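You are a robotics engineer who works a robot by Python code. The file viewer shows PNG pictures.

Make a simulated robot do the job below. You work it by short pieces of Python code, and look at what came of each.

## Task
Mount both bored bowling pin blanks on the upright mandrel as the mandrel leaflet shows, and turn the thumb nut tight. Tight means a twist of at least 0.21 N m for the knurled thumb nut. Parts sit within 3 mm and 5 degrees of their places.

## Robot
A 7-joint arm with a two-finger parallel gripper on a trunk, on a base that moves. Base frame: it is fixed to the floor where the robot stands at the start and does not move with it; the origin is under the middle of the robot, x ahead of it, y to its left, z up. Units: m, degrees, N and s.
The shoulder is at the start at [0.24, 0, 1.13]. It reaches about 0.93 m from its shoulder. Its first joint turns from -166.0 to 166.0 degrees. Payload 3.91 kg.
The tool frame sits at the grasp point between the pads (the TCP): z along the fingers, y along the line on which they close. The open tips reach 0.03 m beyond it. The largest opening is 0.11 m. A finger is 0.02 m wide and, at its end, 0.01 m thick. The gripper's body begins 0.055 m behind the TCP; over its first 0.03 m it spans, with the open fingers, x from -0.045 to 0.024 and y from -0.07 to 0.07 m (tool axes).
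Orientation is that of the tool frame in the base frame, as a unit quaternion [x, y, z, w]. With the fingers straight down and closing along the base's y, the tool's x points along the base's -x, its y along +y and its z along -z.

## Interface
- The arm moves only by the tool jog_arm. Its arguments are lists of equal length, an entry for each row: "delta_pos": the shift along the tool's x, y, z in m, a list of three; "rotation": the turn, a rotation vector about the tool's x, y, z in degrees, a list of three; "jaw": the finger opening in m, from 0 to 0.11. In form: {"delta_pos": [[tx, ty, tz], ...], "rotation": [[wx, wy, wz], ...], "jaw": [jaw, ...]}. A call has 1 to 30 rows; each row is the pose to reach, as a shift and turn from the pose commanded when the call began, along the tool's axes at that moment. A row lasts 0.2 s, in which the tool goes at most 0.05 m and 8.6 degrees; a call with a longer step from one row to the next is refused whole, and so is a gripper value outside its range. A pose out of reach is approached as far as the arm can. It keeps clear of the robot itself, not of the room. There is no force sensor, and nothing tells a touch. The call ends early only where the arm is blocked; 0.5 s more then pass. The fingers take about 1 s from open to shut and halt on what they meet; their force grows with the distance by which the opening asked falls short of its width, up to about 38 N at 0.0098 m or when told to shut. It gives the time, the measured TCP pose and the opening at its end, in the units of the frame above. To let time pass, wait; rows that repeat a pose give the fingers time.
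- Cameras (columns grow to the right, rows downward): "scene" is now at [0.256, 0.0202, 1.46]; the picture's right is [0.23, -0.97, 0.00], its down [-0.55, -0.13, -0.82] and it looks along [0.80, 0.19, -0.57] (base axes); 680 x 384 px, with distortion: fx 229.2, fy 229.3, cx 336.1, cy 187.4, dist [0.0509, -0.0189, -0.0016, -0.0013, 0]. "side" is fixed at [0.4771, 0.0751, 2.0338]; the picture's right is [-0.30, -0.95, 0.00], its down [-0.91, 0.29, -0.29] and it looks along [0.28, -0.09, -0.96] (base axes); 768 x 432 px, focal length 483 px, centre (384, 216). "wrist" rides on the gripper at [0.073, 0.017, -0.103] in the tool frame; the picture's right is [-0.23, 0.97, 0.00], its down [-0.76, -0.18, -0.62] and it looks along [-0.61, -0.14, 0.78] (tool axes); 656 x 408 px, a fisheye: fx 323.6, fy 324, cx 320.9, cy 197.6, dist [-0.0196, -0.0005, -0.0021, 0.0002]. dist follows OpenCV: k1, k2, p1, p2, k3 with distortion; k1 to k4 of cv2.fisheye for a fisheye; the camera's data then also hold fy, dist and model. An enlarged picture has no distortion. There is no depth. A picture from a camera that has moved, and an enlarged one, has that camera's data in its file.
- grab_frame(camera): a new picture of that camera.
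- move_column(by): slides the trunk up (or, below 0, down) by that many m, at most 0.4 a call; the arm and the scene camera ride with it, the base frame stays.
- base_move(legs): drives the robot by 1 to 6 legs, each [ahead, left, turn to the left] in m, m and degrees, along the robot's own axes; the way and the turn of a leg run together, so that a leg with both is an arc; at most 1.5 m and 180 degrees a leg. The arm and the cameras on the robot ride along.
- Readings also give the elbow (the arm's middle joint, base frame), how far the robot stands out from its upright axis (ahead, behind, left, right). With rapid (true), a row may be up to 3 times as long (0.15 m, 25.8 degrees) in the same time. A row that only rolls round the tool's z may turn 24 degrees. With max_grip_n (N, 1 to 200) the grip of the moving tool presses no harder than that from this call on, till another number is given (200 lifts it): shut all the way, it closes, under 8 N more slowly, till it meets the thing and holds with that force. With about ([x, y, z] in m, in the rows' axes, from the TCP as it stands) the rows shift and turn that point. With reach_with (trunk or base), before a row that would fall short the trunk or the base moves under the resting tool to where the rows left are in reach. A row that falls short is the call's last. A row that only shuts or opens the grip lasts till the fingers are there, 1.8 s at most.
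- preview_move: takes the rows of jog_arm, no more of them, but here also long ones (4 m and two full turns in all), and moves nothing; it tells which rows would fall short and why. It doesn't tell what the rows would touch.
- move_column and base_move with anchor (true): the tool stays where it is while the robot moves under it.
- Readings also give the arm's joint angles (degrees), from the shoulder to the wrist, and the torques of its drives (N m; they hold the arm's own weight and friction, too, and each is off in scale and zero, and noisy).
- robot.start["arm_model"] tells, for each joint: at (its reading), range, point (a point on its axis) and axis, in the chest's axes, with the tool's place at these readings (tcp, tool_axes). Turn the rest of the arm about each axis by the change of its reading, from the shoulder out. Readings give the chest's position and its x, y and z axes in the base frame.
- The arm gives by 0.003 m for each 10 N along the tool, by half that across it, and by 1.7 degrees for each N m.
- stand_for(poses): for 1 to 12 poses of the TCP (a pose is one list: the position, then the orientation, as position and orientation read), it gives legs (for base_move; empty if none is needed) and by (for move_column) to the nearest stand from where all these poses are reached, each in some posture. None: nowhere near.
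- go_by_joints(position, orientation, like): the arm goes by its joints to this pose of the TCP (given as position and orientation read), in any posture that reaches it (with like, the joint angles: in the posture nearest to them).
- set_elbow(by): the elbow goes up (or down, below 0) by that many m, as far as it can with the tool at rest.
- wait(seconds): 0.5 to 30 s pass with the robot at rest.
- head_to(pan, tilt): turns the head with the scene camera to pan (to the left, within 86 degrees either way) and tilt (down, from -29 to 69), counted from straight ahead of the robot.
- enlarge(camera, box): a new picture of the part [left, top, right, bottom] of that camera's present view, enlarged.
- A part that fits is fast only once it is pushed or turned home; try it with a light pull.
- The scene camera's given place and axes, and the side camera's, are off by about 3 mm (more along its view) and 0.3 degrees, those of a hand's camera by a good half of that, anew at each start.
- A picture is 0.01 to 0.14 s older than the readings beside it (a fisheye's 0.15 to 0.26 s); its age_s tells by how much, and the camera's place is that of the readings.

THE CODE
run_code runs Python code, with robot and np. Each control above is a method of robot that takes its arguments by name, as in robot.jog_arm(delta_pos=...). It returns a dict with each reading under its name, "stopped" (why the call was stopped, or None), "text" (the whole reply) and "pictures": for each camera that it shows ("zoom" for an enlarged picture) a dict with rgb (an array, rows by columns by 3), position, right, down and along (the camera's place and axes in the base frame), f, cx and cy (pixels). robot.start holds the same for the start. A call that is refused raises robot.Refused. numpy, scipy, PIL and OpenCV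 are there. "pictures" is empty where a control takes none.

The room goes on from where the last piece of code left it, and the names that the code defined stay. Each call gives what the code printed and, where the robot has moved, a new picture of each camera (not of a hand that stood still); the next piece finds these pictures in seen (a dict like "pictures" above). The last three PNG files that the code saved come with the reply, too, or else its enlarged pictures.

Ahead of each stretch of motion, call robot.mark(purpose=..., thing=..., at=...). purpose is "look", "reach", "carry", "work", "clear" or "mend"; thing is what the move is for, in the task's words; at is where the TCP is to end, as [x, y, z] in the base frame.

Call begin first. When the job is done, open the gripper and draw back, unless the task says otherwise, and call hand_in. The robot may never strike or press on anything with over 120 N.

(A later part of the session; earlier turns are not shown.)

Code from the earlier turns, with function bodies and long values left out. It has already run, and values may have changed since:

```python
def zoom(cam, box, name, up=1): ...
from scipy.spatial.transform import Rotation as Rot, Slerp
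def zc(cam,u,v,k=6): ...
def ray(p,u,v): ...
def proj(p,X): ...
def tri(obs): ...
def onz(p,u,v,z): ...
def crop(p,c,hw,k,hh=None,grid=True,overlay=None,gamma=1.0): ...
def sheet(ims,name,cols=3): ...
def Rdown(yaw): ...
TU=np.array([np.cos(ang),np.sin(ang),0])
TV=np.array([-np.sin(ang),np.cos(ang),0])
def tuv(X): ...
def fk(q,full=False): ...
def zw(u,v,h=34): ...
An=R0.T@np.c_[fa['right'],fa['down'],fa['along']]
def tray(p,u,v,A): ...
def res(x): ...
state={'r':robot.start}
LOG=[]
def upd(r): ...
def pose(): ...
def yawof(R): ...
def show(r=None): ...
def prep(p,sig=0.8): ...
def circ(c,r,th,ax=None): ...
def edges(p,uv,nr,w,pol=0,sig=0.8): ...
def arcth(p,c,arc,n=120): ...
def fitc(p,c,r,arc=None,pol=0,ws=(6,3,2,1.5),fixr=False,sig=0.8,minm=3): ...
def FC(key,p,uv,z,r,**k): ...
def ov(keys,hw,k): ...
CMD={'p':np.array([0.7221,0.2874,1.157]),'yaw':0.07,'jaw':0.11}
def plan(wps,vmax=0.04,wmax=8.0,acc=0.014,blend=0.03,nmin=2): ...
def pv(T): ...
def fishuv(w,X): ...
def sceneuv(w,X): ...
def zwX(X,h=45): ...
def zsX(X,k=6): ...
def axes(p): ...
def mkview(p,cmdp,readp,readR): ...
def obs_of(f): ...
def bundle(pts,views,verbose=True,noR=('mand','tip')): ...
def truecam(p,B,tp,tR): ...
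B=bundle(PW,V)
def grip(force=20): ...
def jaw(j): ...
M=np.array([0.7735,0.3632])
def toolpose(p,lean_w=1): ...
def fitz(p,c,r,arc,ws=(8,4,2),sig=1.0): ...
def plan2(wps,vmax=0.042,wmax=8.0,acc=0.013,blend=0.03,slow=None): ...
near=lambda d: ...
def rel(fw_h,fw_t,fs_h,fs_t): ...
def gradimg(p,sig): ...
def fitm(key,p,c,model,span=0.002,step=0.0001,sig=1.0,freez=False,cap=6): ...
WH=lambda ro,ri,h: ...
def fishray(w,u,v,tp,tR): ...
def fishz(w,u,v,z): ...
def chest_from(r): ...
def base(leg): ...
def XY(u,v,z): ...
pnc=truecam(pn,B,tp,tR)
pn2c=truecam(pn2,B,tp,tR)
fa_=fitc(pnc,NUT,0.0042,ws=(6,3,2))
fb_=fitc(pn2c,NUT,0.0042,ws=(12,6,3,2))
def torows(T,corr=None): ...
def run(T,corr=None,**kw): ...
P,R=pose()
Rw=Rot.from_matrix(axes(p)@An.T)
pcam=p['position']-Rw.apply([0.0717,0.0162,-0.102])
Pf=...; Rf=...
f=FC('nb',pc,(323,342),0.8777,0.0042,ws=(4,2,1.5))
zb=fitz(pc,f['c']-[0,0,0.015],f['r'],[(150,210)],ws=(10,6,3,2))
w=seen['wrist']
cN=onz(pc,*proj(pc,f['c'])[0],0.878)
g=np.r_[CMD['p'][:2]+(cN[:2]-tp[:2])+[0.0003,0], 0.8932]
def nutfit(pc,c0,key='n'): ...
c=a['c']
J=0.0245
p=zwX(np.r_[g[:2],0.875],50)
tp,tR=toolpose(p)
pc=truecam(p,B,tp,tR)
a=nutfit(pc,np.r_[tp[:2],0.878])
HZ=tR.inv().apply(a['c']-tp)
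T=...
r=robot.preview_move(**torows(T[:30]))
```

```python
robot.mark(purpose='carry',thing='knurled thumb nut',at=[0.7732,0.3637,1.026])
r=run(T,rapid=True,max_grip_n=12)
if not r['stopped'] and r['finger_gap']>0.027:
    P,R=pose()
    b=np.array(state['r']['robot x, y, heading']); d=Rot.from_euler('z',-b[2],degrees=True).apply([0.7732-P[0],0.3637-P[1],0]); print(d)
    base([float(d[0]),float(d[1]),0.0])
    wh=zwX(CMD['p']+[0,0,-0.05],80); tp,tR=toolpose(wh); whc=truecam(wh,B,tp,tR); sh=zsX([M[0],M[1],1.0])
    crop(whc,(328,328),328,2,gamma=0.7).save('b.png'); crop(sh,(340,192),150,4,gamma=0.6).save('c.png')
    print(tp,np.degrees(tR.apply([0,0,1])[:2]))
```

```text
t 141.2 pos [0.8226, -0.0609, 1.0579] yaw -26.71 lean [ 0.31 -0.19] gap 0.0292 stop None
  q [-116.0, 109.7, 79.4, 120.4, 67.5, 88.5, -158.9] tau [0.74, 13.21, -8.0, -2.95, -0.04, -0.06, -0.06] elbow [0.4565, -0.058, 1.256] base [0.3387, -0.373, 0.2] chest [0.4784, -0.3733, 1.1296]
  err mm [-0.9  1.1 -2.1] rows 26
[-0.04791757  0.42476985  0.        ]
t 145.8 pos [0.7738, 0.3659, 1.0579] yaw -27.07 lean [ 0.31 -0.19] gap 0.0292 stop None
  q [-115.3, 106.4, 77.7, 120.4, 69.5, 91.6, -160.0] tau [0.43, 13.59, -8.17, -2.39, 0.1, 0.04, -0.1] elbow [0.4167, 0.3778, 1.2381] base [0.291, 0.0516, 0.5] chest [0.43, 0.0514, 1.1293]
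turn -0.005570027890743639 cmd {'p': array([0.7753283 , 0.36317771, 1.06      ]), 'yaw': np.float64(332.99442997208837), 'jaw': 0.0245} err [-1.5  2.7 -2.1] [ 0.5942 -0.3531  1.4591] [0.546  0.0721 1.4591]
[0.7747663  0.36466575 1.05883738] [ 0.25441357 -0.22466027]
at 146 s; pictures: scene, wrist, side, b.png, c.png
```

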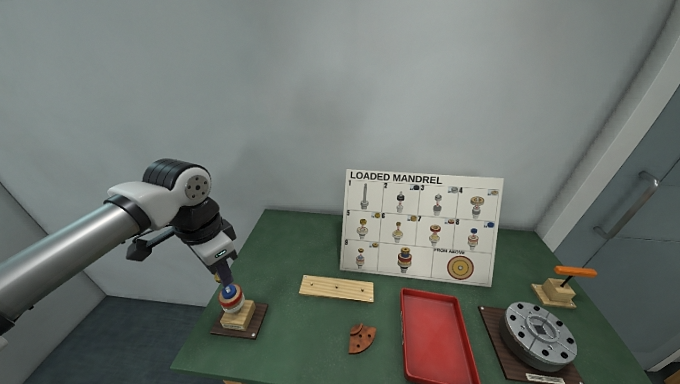

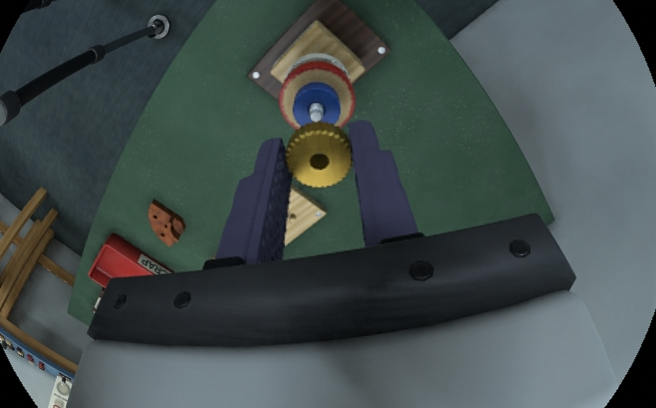

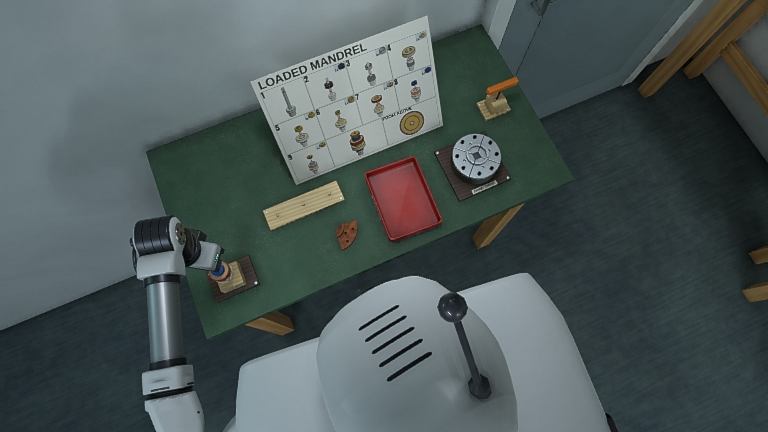

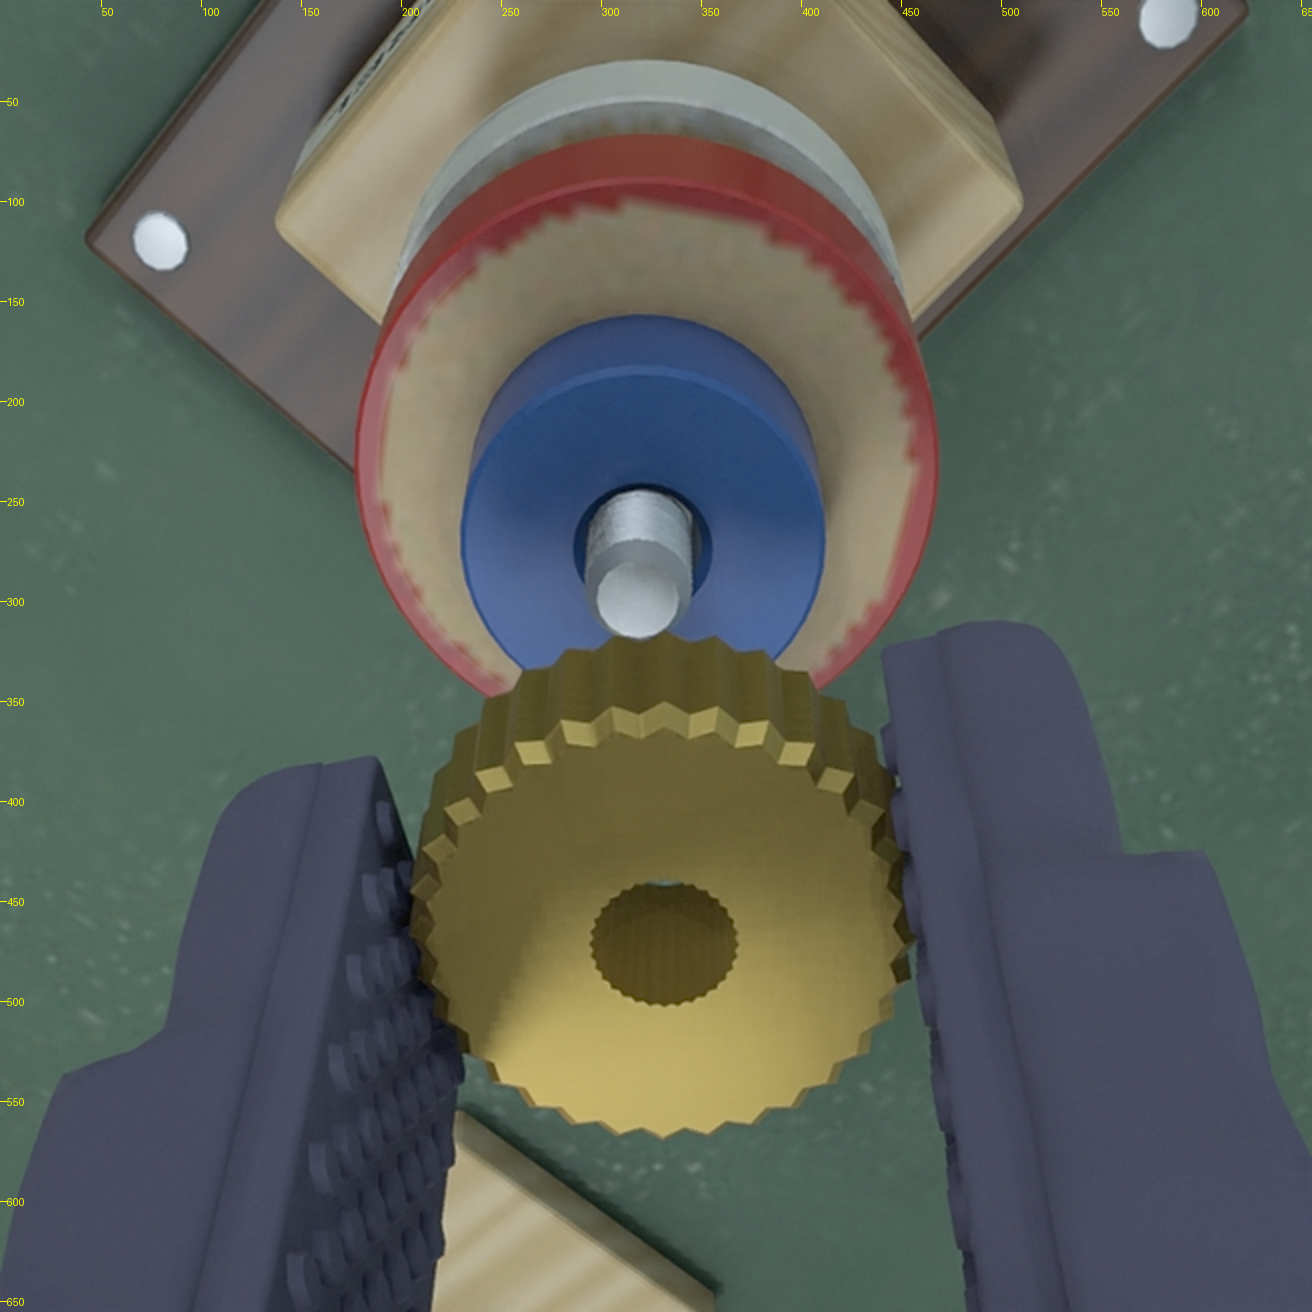

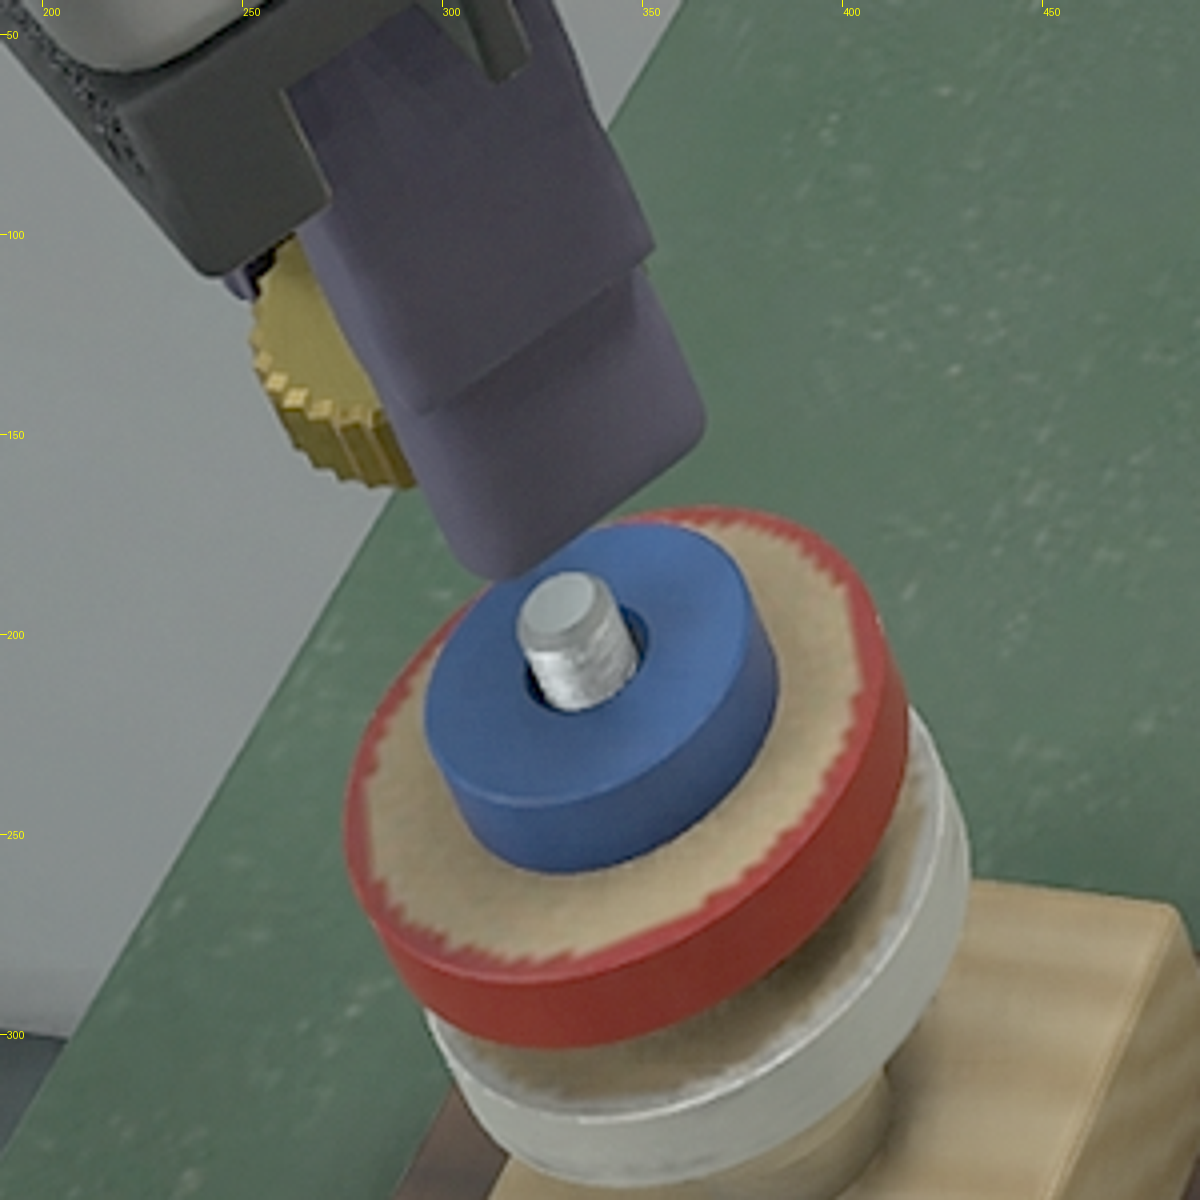

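```python
def stackfit(whc,tp,arcR,arcB,span=0.004):
    b=fitm('r',whc,np.r_[tp[:2],0.9737],[(0,0.0233,arcR),(-0.0111,0.0233,[(-50,50)])],span=span,step=0.00015,freez=True)
    dz=b['c'][2]-0.9737
    c=fitm('b',whc,np.r_[b['c'][:2],0.9857+dz],[(0,0.0139,arcB),(-0.011,0.0139,[(-50,50)])],span=0.0015)
    return b,c,dz
b,c,dz=stackfit(whc,tp,[(-130,130)],[(-120,120)])
t=fitm('t',whc,np.r_[b['c'][:2],0.9951+dz],[(0,0.00296,None)],span=0.0015)
a=nutfit(whc,tp+tR.apply(HZ)); print('nut in tool',tR.inv().apply(a['c']-tp)*1e3,'dz',dz)
RT=(b['c']-t['c'])[:2]; BT=(c['c']-t['c'])[:2]; print('red from tip',RT*1e3,'blue from tip',BT*1e3)
e=(a['c']-t['c']); print('nut top from tip',e*1e3)
ov(['r','b','t','n'],320,2).save('a.png')
```

```text
r [774.16 363.42 973.59] mad 0.31 n 120/120
b [774.31 362.9  985.59] mad 0.23 n 114/114
t [774.17 362.63 994.99] mad 0.19 n 120/120
n [ 774.83  364.81 1043.37] mad 0.29 n 120/120
nut in tool [ 0.10193716  0.17766482 15.46453592] dz -0.00010834365214384967
red from tip [-0.00936887  0.78653294] blue from tip [0.13602986 0.26618247]
nut top from tip [ 0.65251706  2.17629998 48.38061366]
at 146 s; pictures: a.png
```

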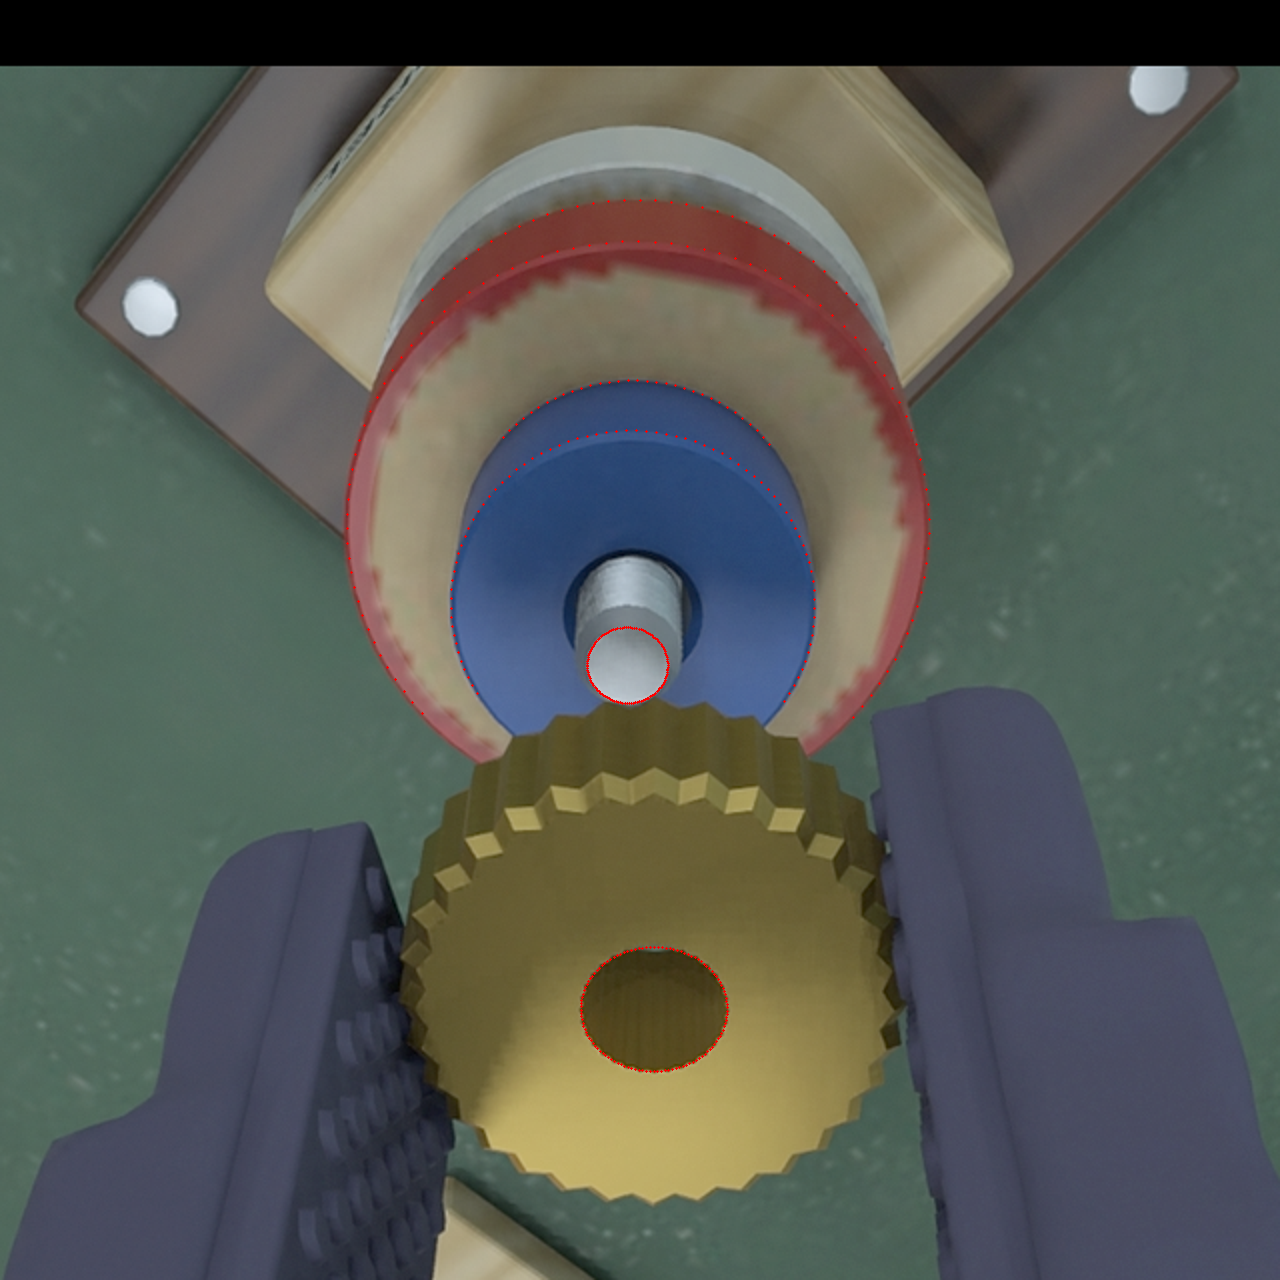

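```python
CMD['p']=tp.copy()
g=CMD['p']+[-e[0]-0.0001,-e[1]+0.0001,-0.031]
T=plan2([(g+[0,0,0.015],CMD['yaw'],J),(g,CMD['yaw'],J)],acc=0.007,blend=0.008)
run(T,corr=(0.25,-0.18)); upd(robot.wait(seconds=0.5))
def look(name='a.png',arcR=[(-55,45)],arcB=[(-50,45)]):
    global wh,whc,tp,tR
    wh=zwX(CMD['p']+[0,0,-0.03],70); tp,tR=toolpose(wh); whc=truecam(wh,B,tp,tR)
    b,c,dz=stackfit(whc,tp,arcR,arcB,span=0.003)
    a=nutfit(whc,tp+tR.apply(HZ)); print('nut in tool',tR.inv().apply(a['c']-tp)*1e3,'dz',dz)
    print('nut top from tip, by red',(a['c'][:2]-b['c'][:2]+RT)*1e3,'by blue',(a['c'][:2]-c['c'][:2]+BT)*1e3,'height',(a['c'][2]-0.9951-dz)*1e3)
    ov(['r','b','n'],320,2).save(name); return a,b,c,dz
a,b,c,dz=look(arcR=[(-60,50),(140,220)])
sh=zsX([M[0],M[1],1.0]); crop(sh,(340,192),100,5,gamma=0.6).save('c.png')
```

```text
t 146.9 pos [0.7723, 0.3638, 1.027] yaw -26.93 lean [ 0.25 -0.41] gap 0.0292 stop None
  q [-115.3, 104.7, 81.2, 122.5, 72.8, 89.0, -161.0] tau [0.08, 12.68, -8.43, -1.85, 0.1, -0.05, -0.05] elbow [0.4103, 0.3799, 1.2246] base [0.291, 0.0518, 0.5] chest [0.4297, 0.0518, 1.1293]
  err mm [-1.7  1.2 -0.8] rows 4
r [773.1  364.88 973.6 ] mad 0.18 n 74/97
b [773.26 364.5  985.6 ] mad 0.13 n 65/65
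n [ 773.58  363.34 1012.09] mad 0.32 n 120/120
nut in tool [ 0.13103525  0.17004746 15.46438216] dz -0.00010108634528882554
nut top from tip, by red [ 0.46401972 -0.75891091] by blue [ 0.45538655 -0.89746922] height 17.088874568468416
at 147 s; pictures: scene, wrist, side, a.png, c.png
```

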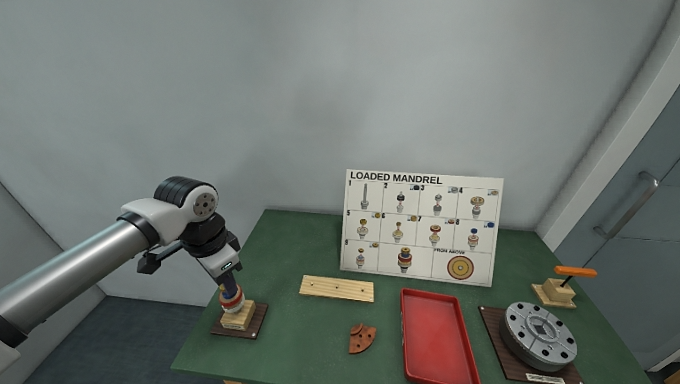

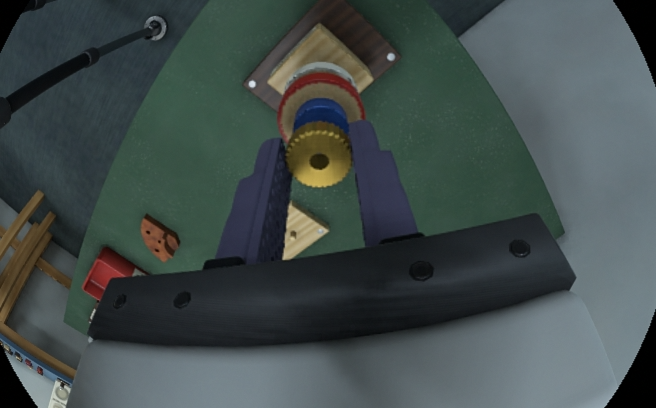

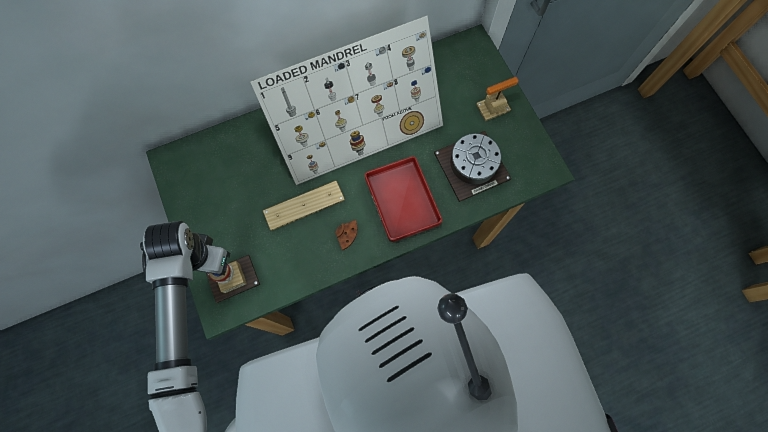

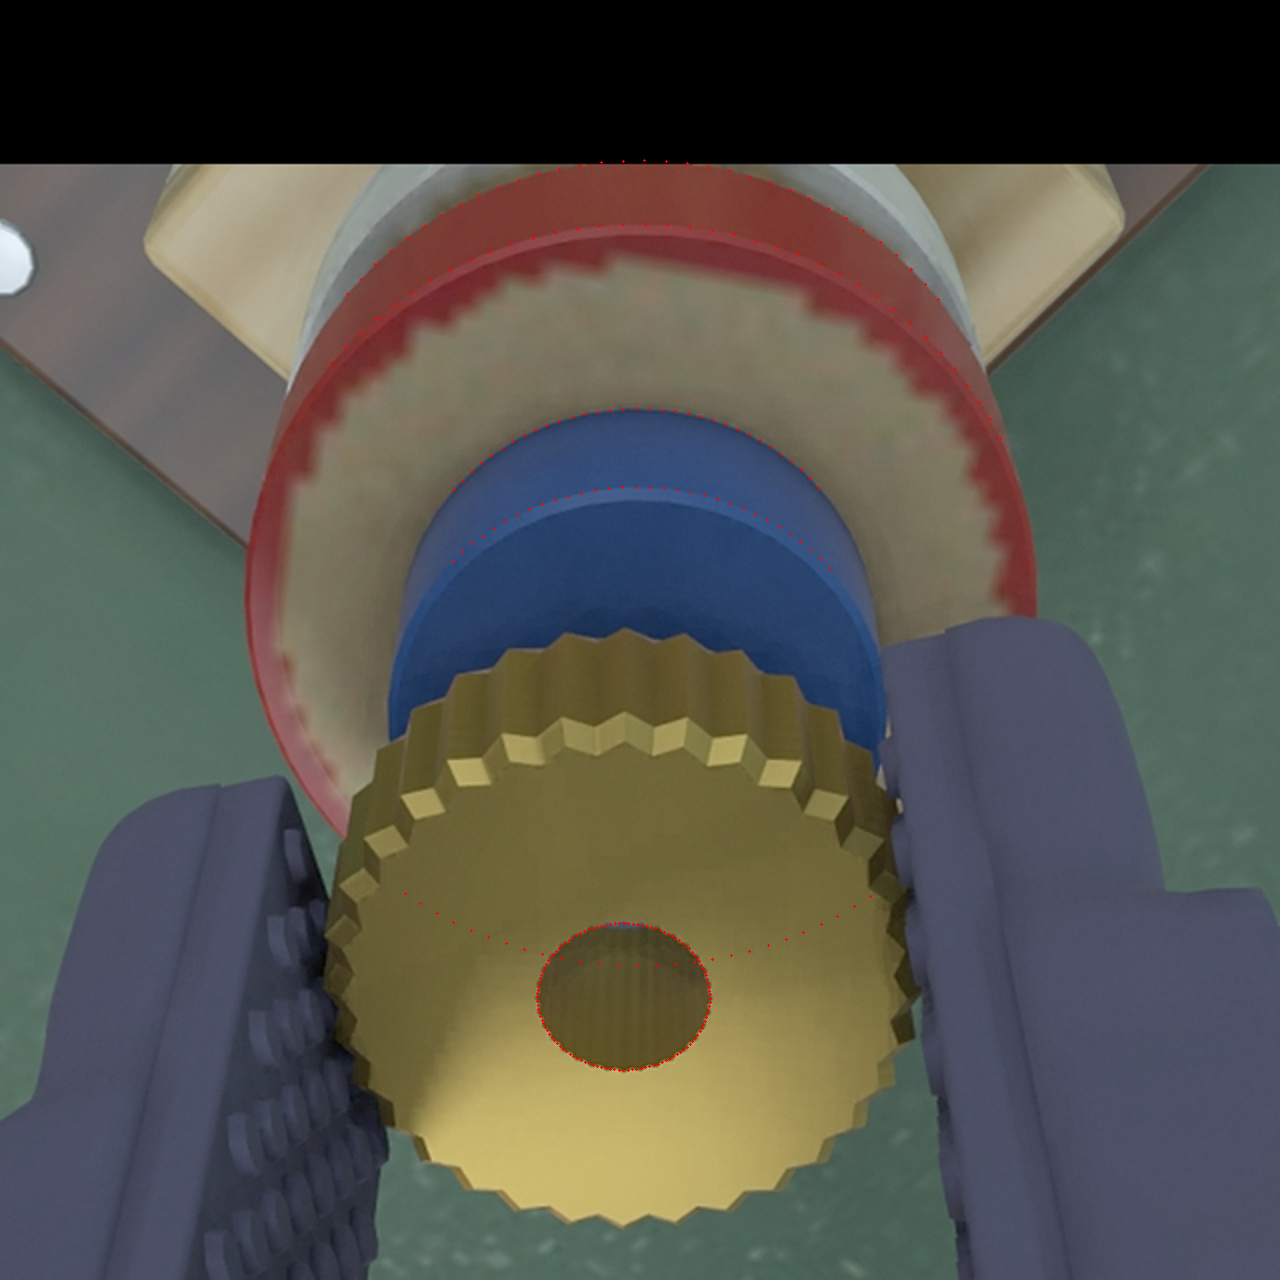

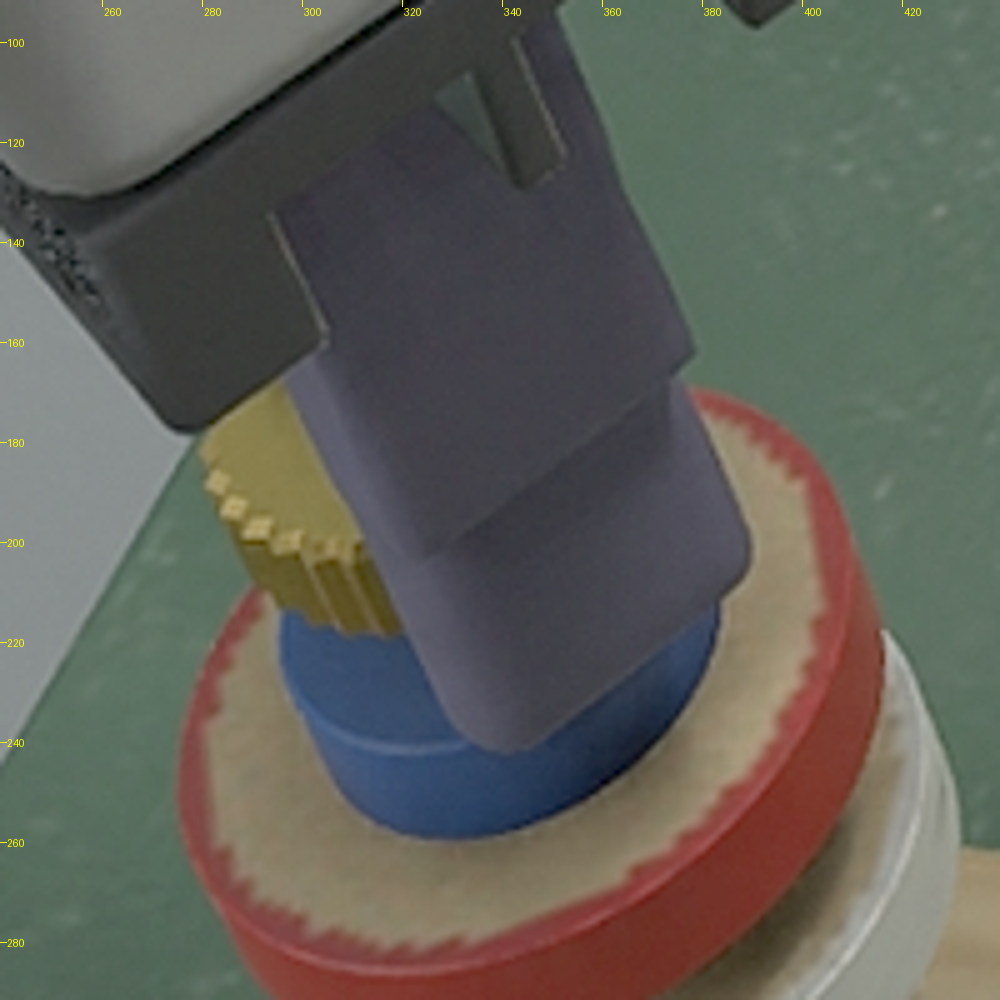

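```python
g=CMD['p']+[-0.0004,0.0007,0]
run(np.array([np.r_[g+[0,0,-d],CMD['yaw'],J] for d in (0.0006,0.0018,0.0032,0.0043)])); upd(robot.wait(seconds=0.5)); show()
a,b,c,dz=look(arcR=[(-55,45)],arcB=[(-45,40)])
Pf,Rf=fk(state['r']['joint angles']); print('fk lean',np.degrees(Rf[:2,2]).round(2),np.degrees(tR.apply([0,0,1])[:2]).round(2))
```

```text
t 148.7 pos [0.772, 0.3643, 1.0228] yaw -26.93 lean [ 0.11 -0.03] gap 0.0293 stop None
  q [-115.3, 104.5, 81.8, 122.7, 73.3, 88.8, -161.0] tau [2.27, 12.82, -8.33, -1.71, -0.33, -0.74, -0.15] elbow [0.4128, 0.3813, 1.2238] base [0.2909, 0.0519, 0.5] chest [0.4293, 0.0515, 1.1287]
  err mm [-1.6  1.  -0.7] rows 4
t 149.2 pos [0.772, 0.3643, 1.0228] yaw -26.93 lean [-0.03 -0.11] gap 0.0292 stop None
  q [-115.2, 104.6, 81.9, 122.6, 73.3, 88.8, -161.0] tau [2.11, 12.6, -8.48, -1.39, -0.34, -0.83, -0.1] elbow [0.4128, 0.3813, 1.2238] base [0.2909, 0.0518, 0.5] chest [0.4292, 0.0514, 1.1287]
r [773.27 363.88 974.32] mad 0.16 n 67/67
b [773.38 363.52 986.32] mad 0.15 n 62/62
n [ 772.53  363.91 1007.71] mad 0.41 n 120/120
nut in tool [ 0.52270904  0.22506991 15.46433159] dz 0.0006152684386095952
nut top from tip, by red [-0.74361183  0.81883409] by blue [-0.71676503  0.65883941] height 11.992596937093648
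fk lean [-0.02 -0.09] [-0.03 -0.08]
at 149 s; pictures: scene, wrist, side, a.png
```

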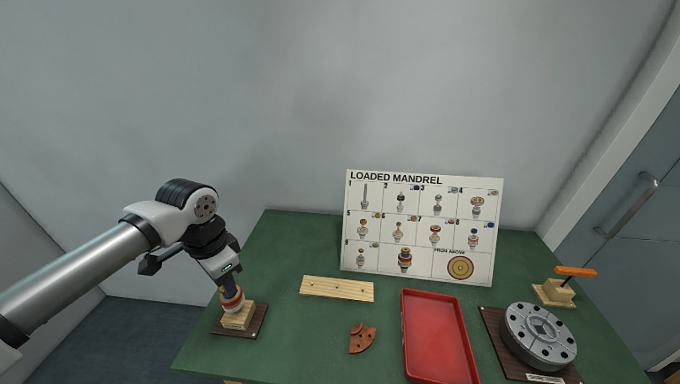

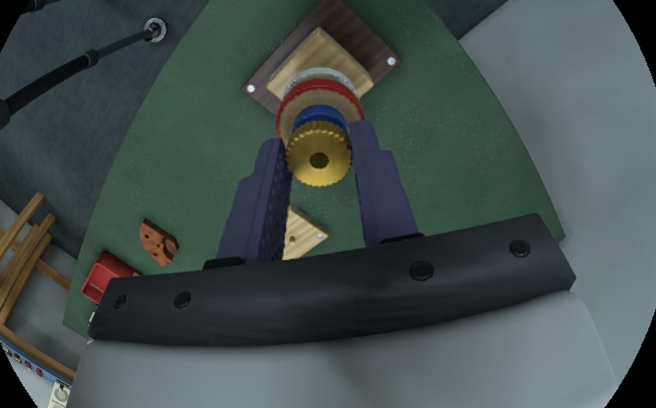

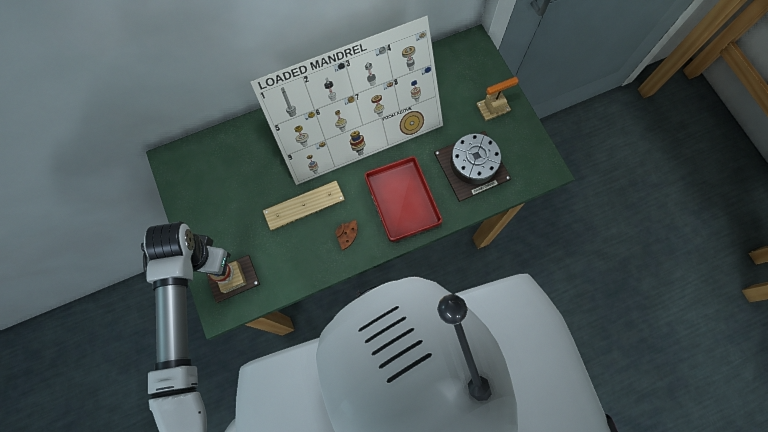

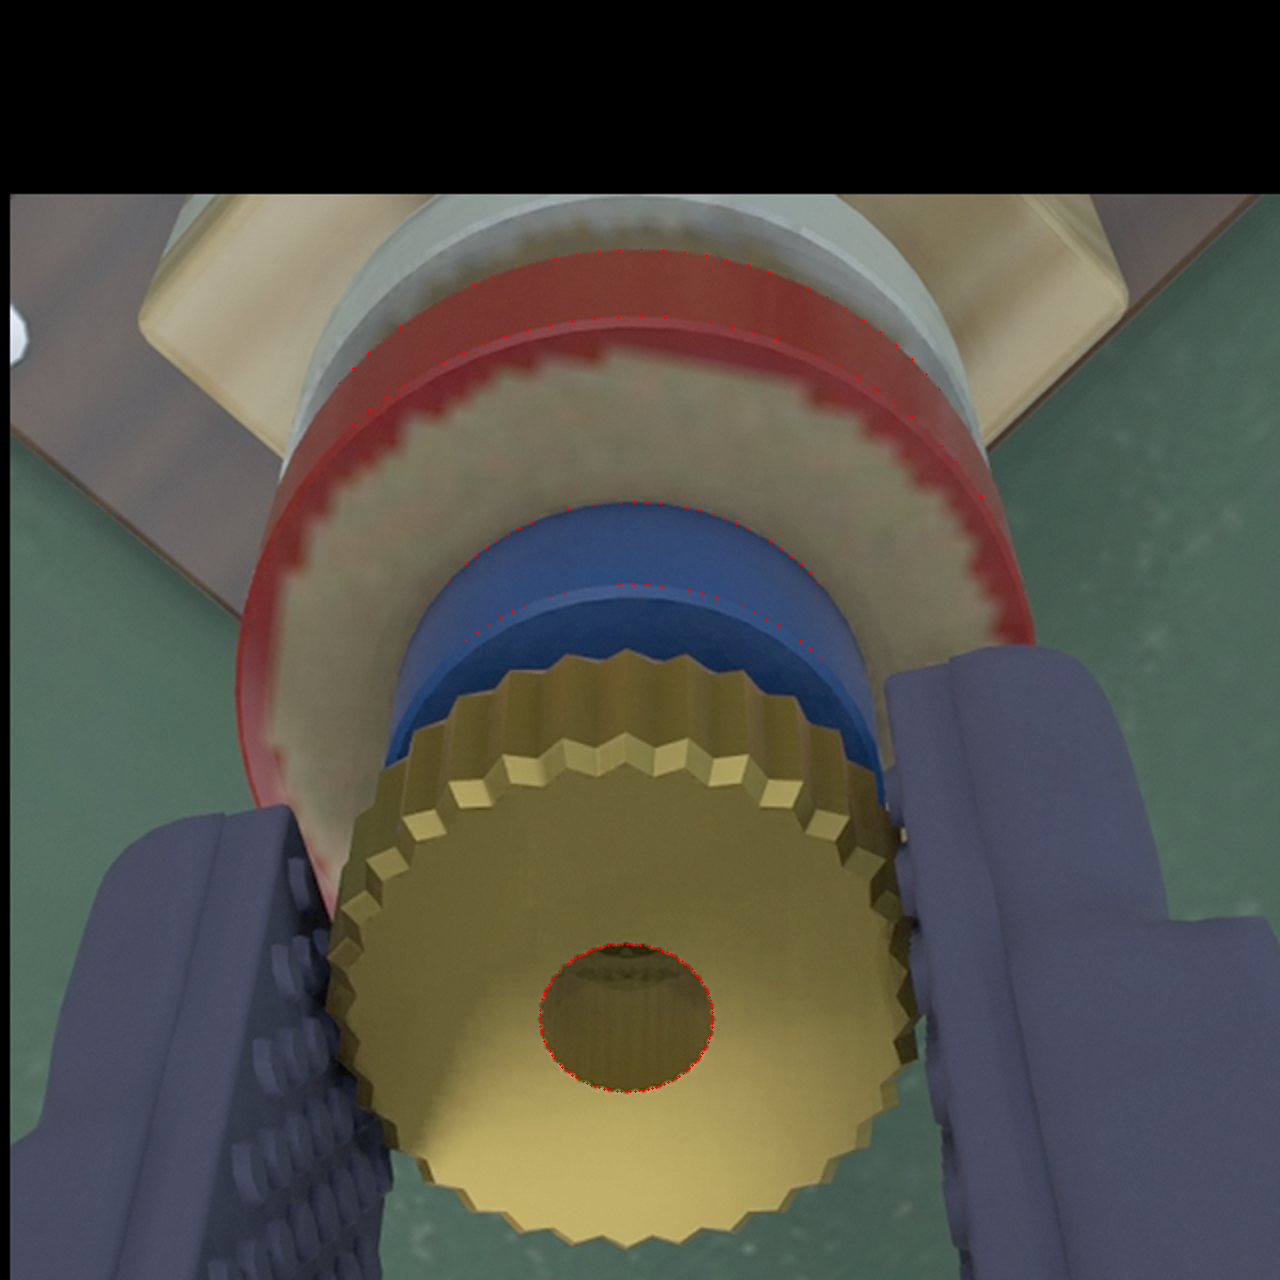

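```python
def jac(q,off=0.025):
    P,Rt,pts,axs=fk(q,True); X=P+Rt[:,2]*off
    return np.vstack([np.cross(axs,X-pts).T,axs.T])
TAU0=np.array([0.42,13.0,-8.25,-1.75,0.06,0.01,-0.085]); SIG=np.array([0.25,0.4,0.25,0.3,0.04,0.05,0.03])
def wrench(tau,q):
    Jm=jac(q).T; A=np.vstack([Jm/SIG[:,None],np.diag([0.02,0.02,0.02,10,10,0.5])]); bb=np.r_[(np.array(tau)-TAU0)/SIG,np.zeros(6)]
    return np.linalg.lstsq(A,bb,rcond=None)[0]   # what the arm exerts on the world
for L in LOG[-6:]: print(L['clock'],L['joint torques'],wrench(L['joint torques'],L['joint angles']).round(2))
L=[l for l in LOG if l['clock']==14.9][0]; print('black',wrench(np.array(L['joint torques'])-[0,0.3,0,0.9,0,0,0],L['joint angles']).round(2))
```

```text
141.2 [0.74, 13.21, -8.0, -2.95, -0.04, -0.06, -0.06] [ 0.53  0.31  0.34 -0.16  0.05 -0.02]
145.8 [0.43, 13.59, -8.17, -2.39, 0.1, 0.04, -0.1] [ 0.06  0.45  0.54 -0.05  0.04  0.02]
146.9 [0.08, 12.68, -8.43, -1.85, 0.1, -0.05, -0.05] [-0.04  0.35  0.22 -0.04 -0.06 -0.03]
147.4 [0.46, 13.31, -8.32, -2.33, 0.03, 0.03, -0.06] [ 0.    0.23  0.74 -0.07  0.02 -0.02]
148.7 [2.27, 12.82, -8.33, -1.71, -0.33, -0.74, -0.15] [ 3.42 -2.06 -0.95 -0.02  0.08  0.06]
149.2 [2.11, 12.6, -8.48, -1.39, -0.34, -0.83, -0.1] [ 3.48 -2.16 -1.   -0.02  0.02  0.02]
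black [ 2.1  -2.5  -1.83 -0.   -0.05 -0.02]
at 149 s; pictures: none, as the robot has not moved
```

```python
HZ=np.array([-0.0003,0,0.0167])
robot.mark(purpose='work',thing='knurled thumb nut',at=[0.773,0.3637,1.017])
g=CMD['p']+[-0.0007,0.00045,-0.001]
r=run(np.array([np.r_[(CMD['p']+g)/2,CMD['yaw'],J],np.r_[g,CMD['yaw'],J]])); print(wrench(r['joint torques'],r['joint angles']).round(2))
r=upd(robot.wait(seconds=0.5)); print(r['joint torques'],wrench(r['joint torques'],r['joint angles']).round(2))
def nutfit(pc,c0,key='n'): return fitm(key,pc,c0,[(0,0.00424,None)],span=0.003,sig=1.5)
a,b,c,dz=look(arcR=[(-55,45)],arcB=[(-45,40)])
```

```text
t 149.7 pos [0.772, 0.3643, 1.0228] yaw -26.93 lean [ 0.11 -0.03] gap 0.0292 stop None
  q [-115.4, 104.6, 81.9, 122.7, 73.3, 88.8, -161.0] tau [0.62, 11.69, -6.8, -1.88, -0.06, -0.26, -0.03] elbow [0.4113, 0.3794, 1.2252] base [0.291, 0.0518, 0.5] chest [0.4294, 0.0514, 1.1287]
  err mm [-0.9  0.6  0.3] rows 2
[ 0.93 -0.04 -4.55 -0.13 -0.03 -0.05]
[0.81, 12.25, -7.18, -1.71, -0.08, -0.01, -0.07] [ 0.25 -0.42 -2.95 -0.04  0.04 -0.01]
r [772.96 364.16 973.87] mad 0.12 n 67/67
b [773.07 363.8  985.87] mad 0.16 n 62/62
n [ 772.76  363.69 1006.02] mad 0.40 n 120/120
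nut in tool [-0.19811484  0.03580654 16.69979249] dz 0.00017426631940065107
nut top from tip, by red [-0.21017027  0.31541659] by blue [-0.16883134  0.1513676 ] height 10.746815483998361
at 150 s; pictures: scene, wrist, side, a.png
```

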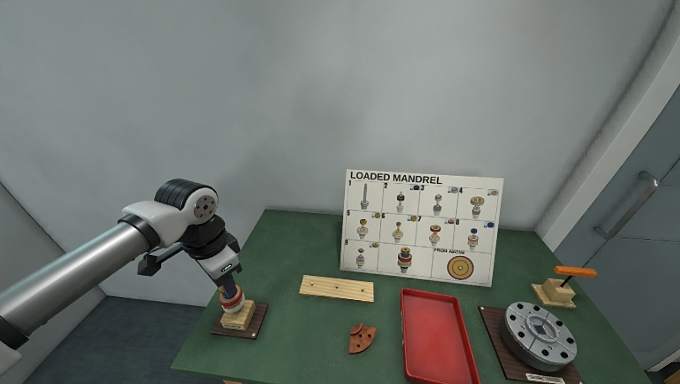

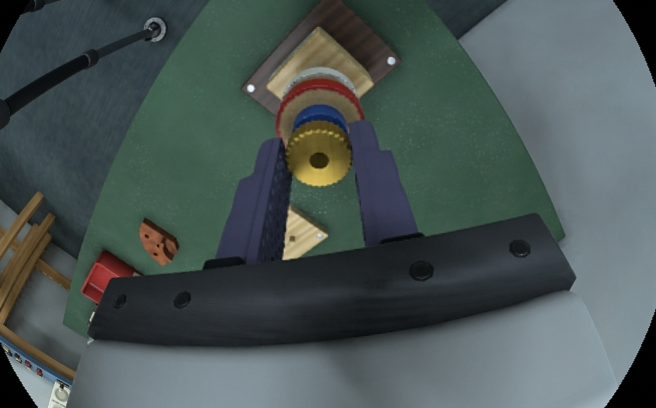

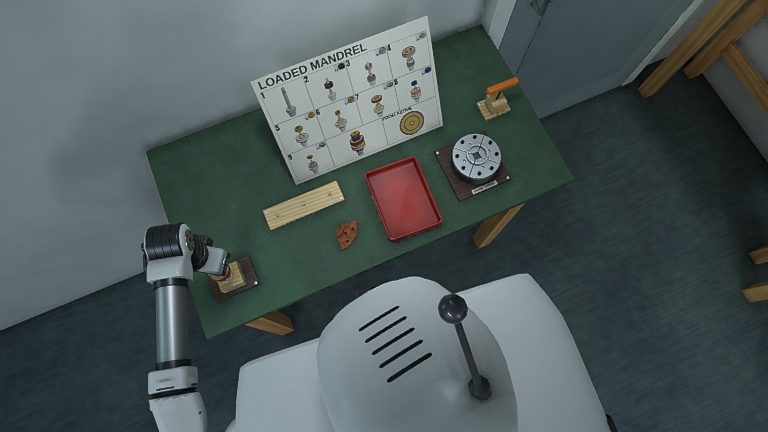

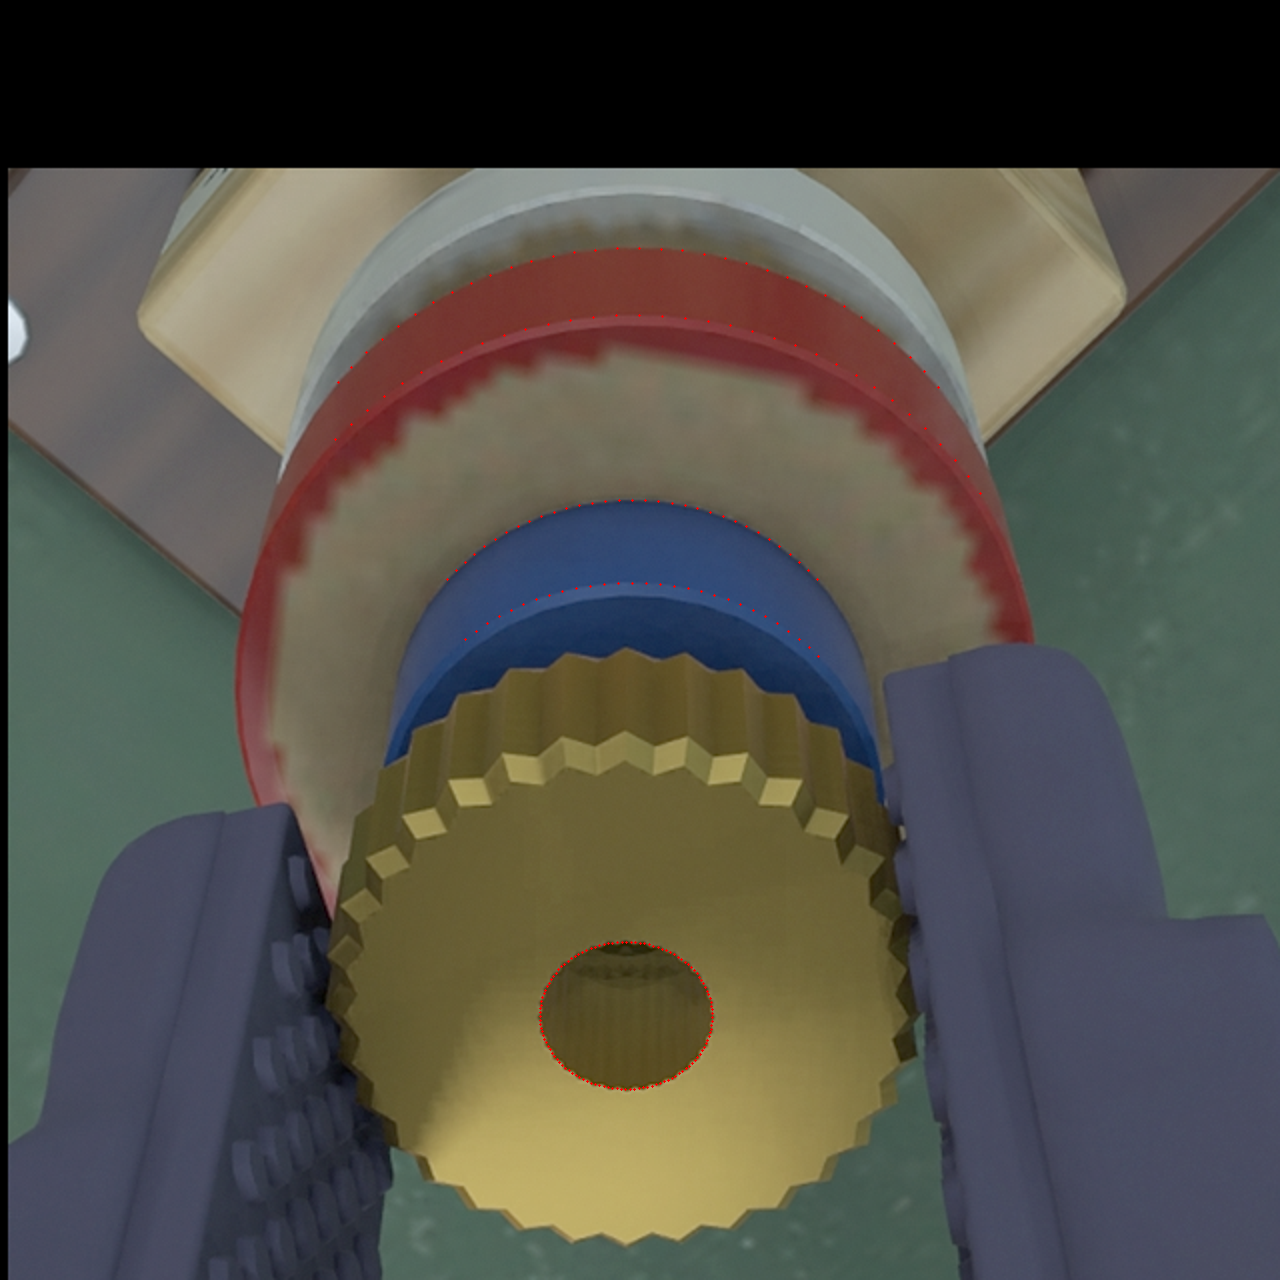

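```python
def roll(dyaw,dz,j,wmax=23.0,acc=9.0,dxy=(0,0)):
    n=1
    while True:
        i=np.arange(n); v=np.minimum(np.minimum((i+0.8)*acc,(n-i-0.4)*acc),wmax)
        if v.sum()>=abs(dyaw): break
        n+=1
    s=np.cumsum(v)/v.sum()
    return np.array([np.r_[CMD['p']+np.array([dxy[0],dxy[1],dz])*k,CMD['yaw']+dyaw*k,j] for k in s])
def runroll(T,**kw):
    try: return run(T,**kw)
    except robot.Refused as ex:
        print('refused:',ex); return run(T,rapid=True,**kw)
r=runroll(roll(-324,-0.0009,J)); print(wrench(r['joint torques'],r['joint angles']).round(2))
r=upd(robot.wait(seconds=0.5)); print(r['joint torques'],wrench(r['joint torques'],r['joint angles']).round(2))
a,b,c,dz=look(arcR=[(-55,45)],arcB=[(-45,40)])
sh=zsX([M[0],M[1],1.0]); crop(sh,(340,192),100,5,gamma=0.6).save('c.png')
```

```text
t 154.0 pos [0.7732, 0.365, 1.0214] yaw 8.83 lean [ 0.12 -0.11] gap 0.0292 stop None
  q [-113.6, 94.6, 76.8, 122.8, 78.8, 98.2, 161.0] tau [0.35, 12.41, -7.15, -0.47, 0.02, 0.15, -0.07] elbow [0.4161, 0.3951, 1.1649] base [0.291, 0.0518, 0.5] chest [0.4293, 0.0512, 1.1286]
  err mm [ 0.3  1.3 -0.2] rows 17
[-0.71 -0.69 -3.31  0.13 -0.02 -0.02]
[0.49, 13.11, -6.86, -0.7, -0.07, 0.03, -0.06] [-0.28 -0.91 -3.61  0.08 -0.01 -0.03]
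r [773.69 364.65 973.86] mad 0.14 n 67/67
b [773.81 364.21 985.86] mad 0.16 n 62/62
n [ 773.52  364.12 1005.04] mad 0.41 n 120/120
nut in tool [-3.00000000e-01 -9.31081048e-15  1.67000000e+01] dz 0.00016385742437141637
nut top from tip, by red [-0.18333921  0.25334723] by blue [-0.16098792  0.17635367] height 9.773733023095478
at 154 s; pictures: scene, wrist, side, a.png, c.png
```

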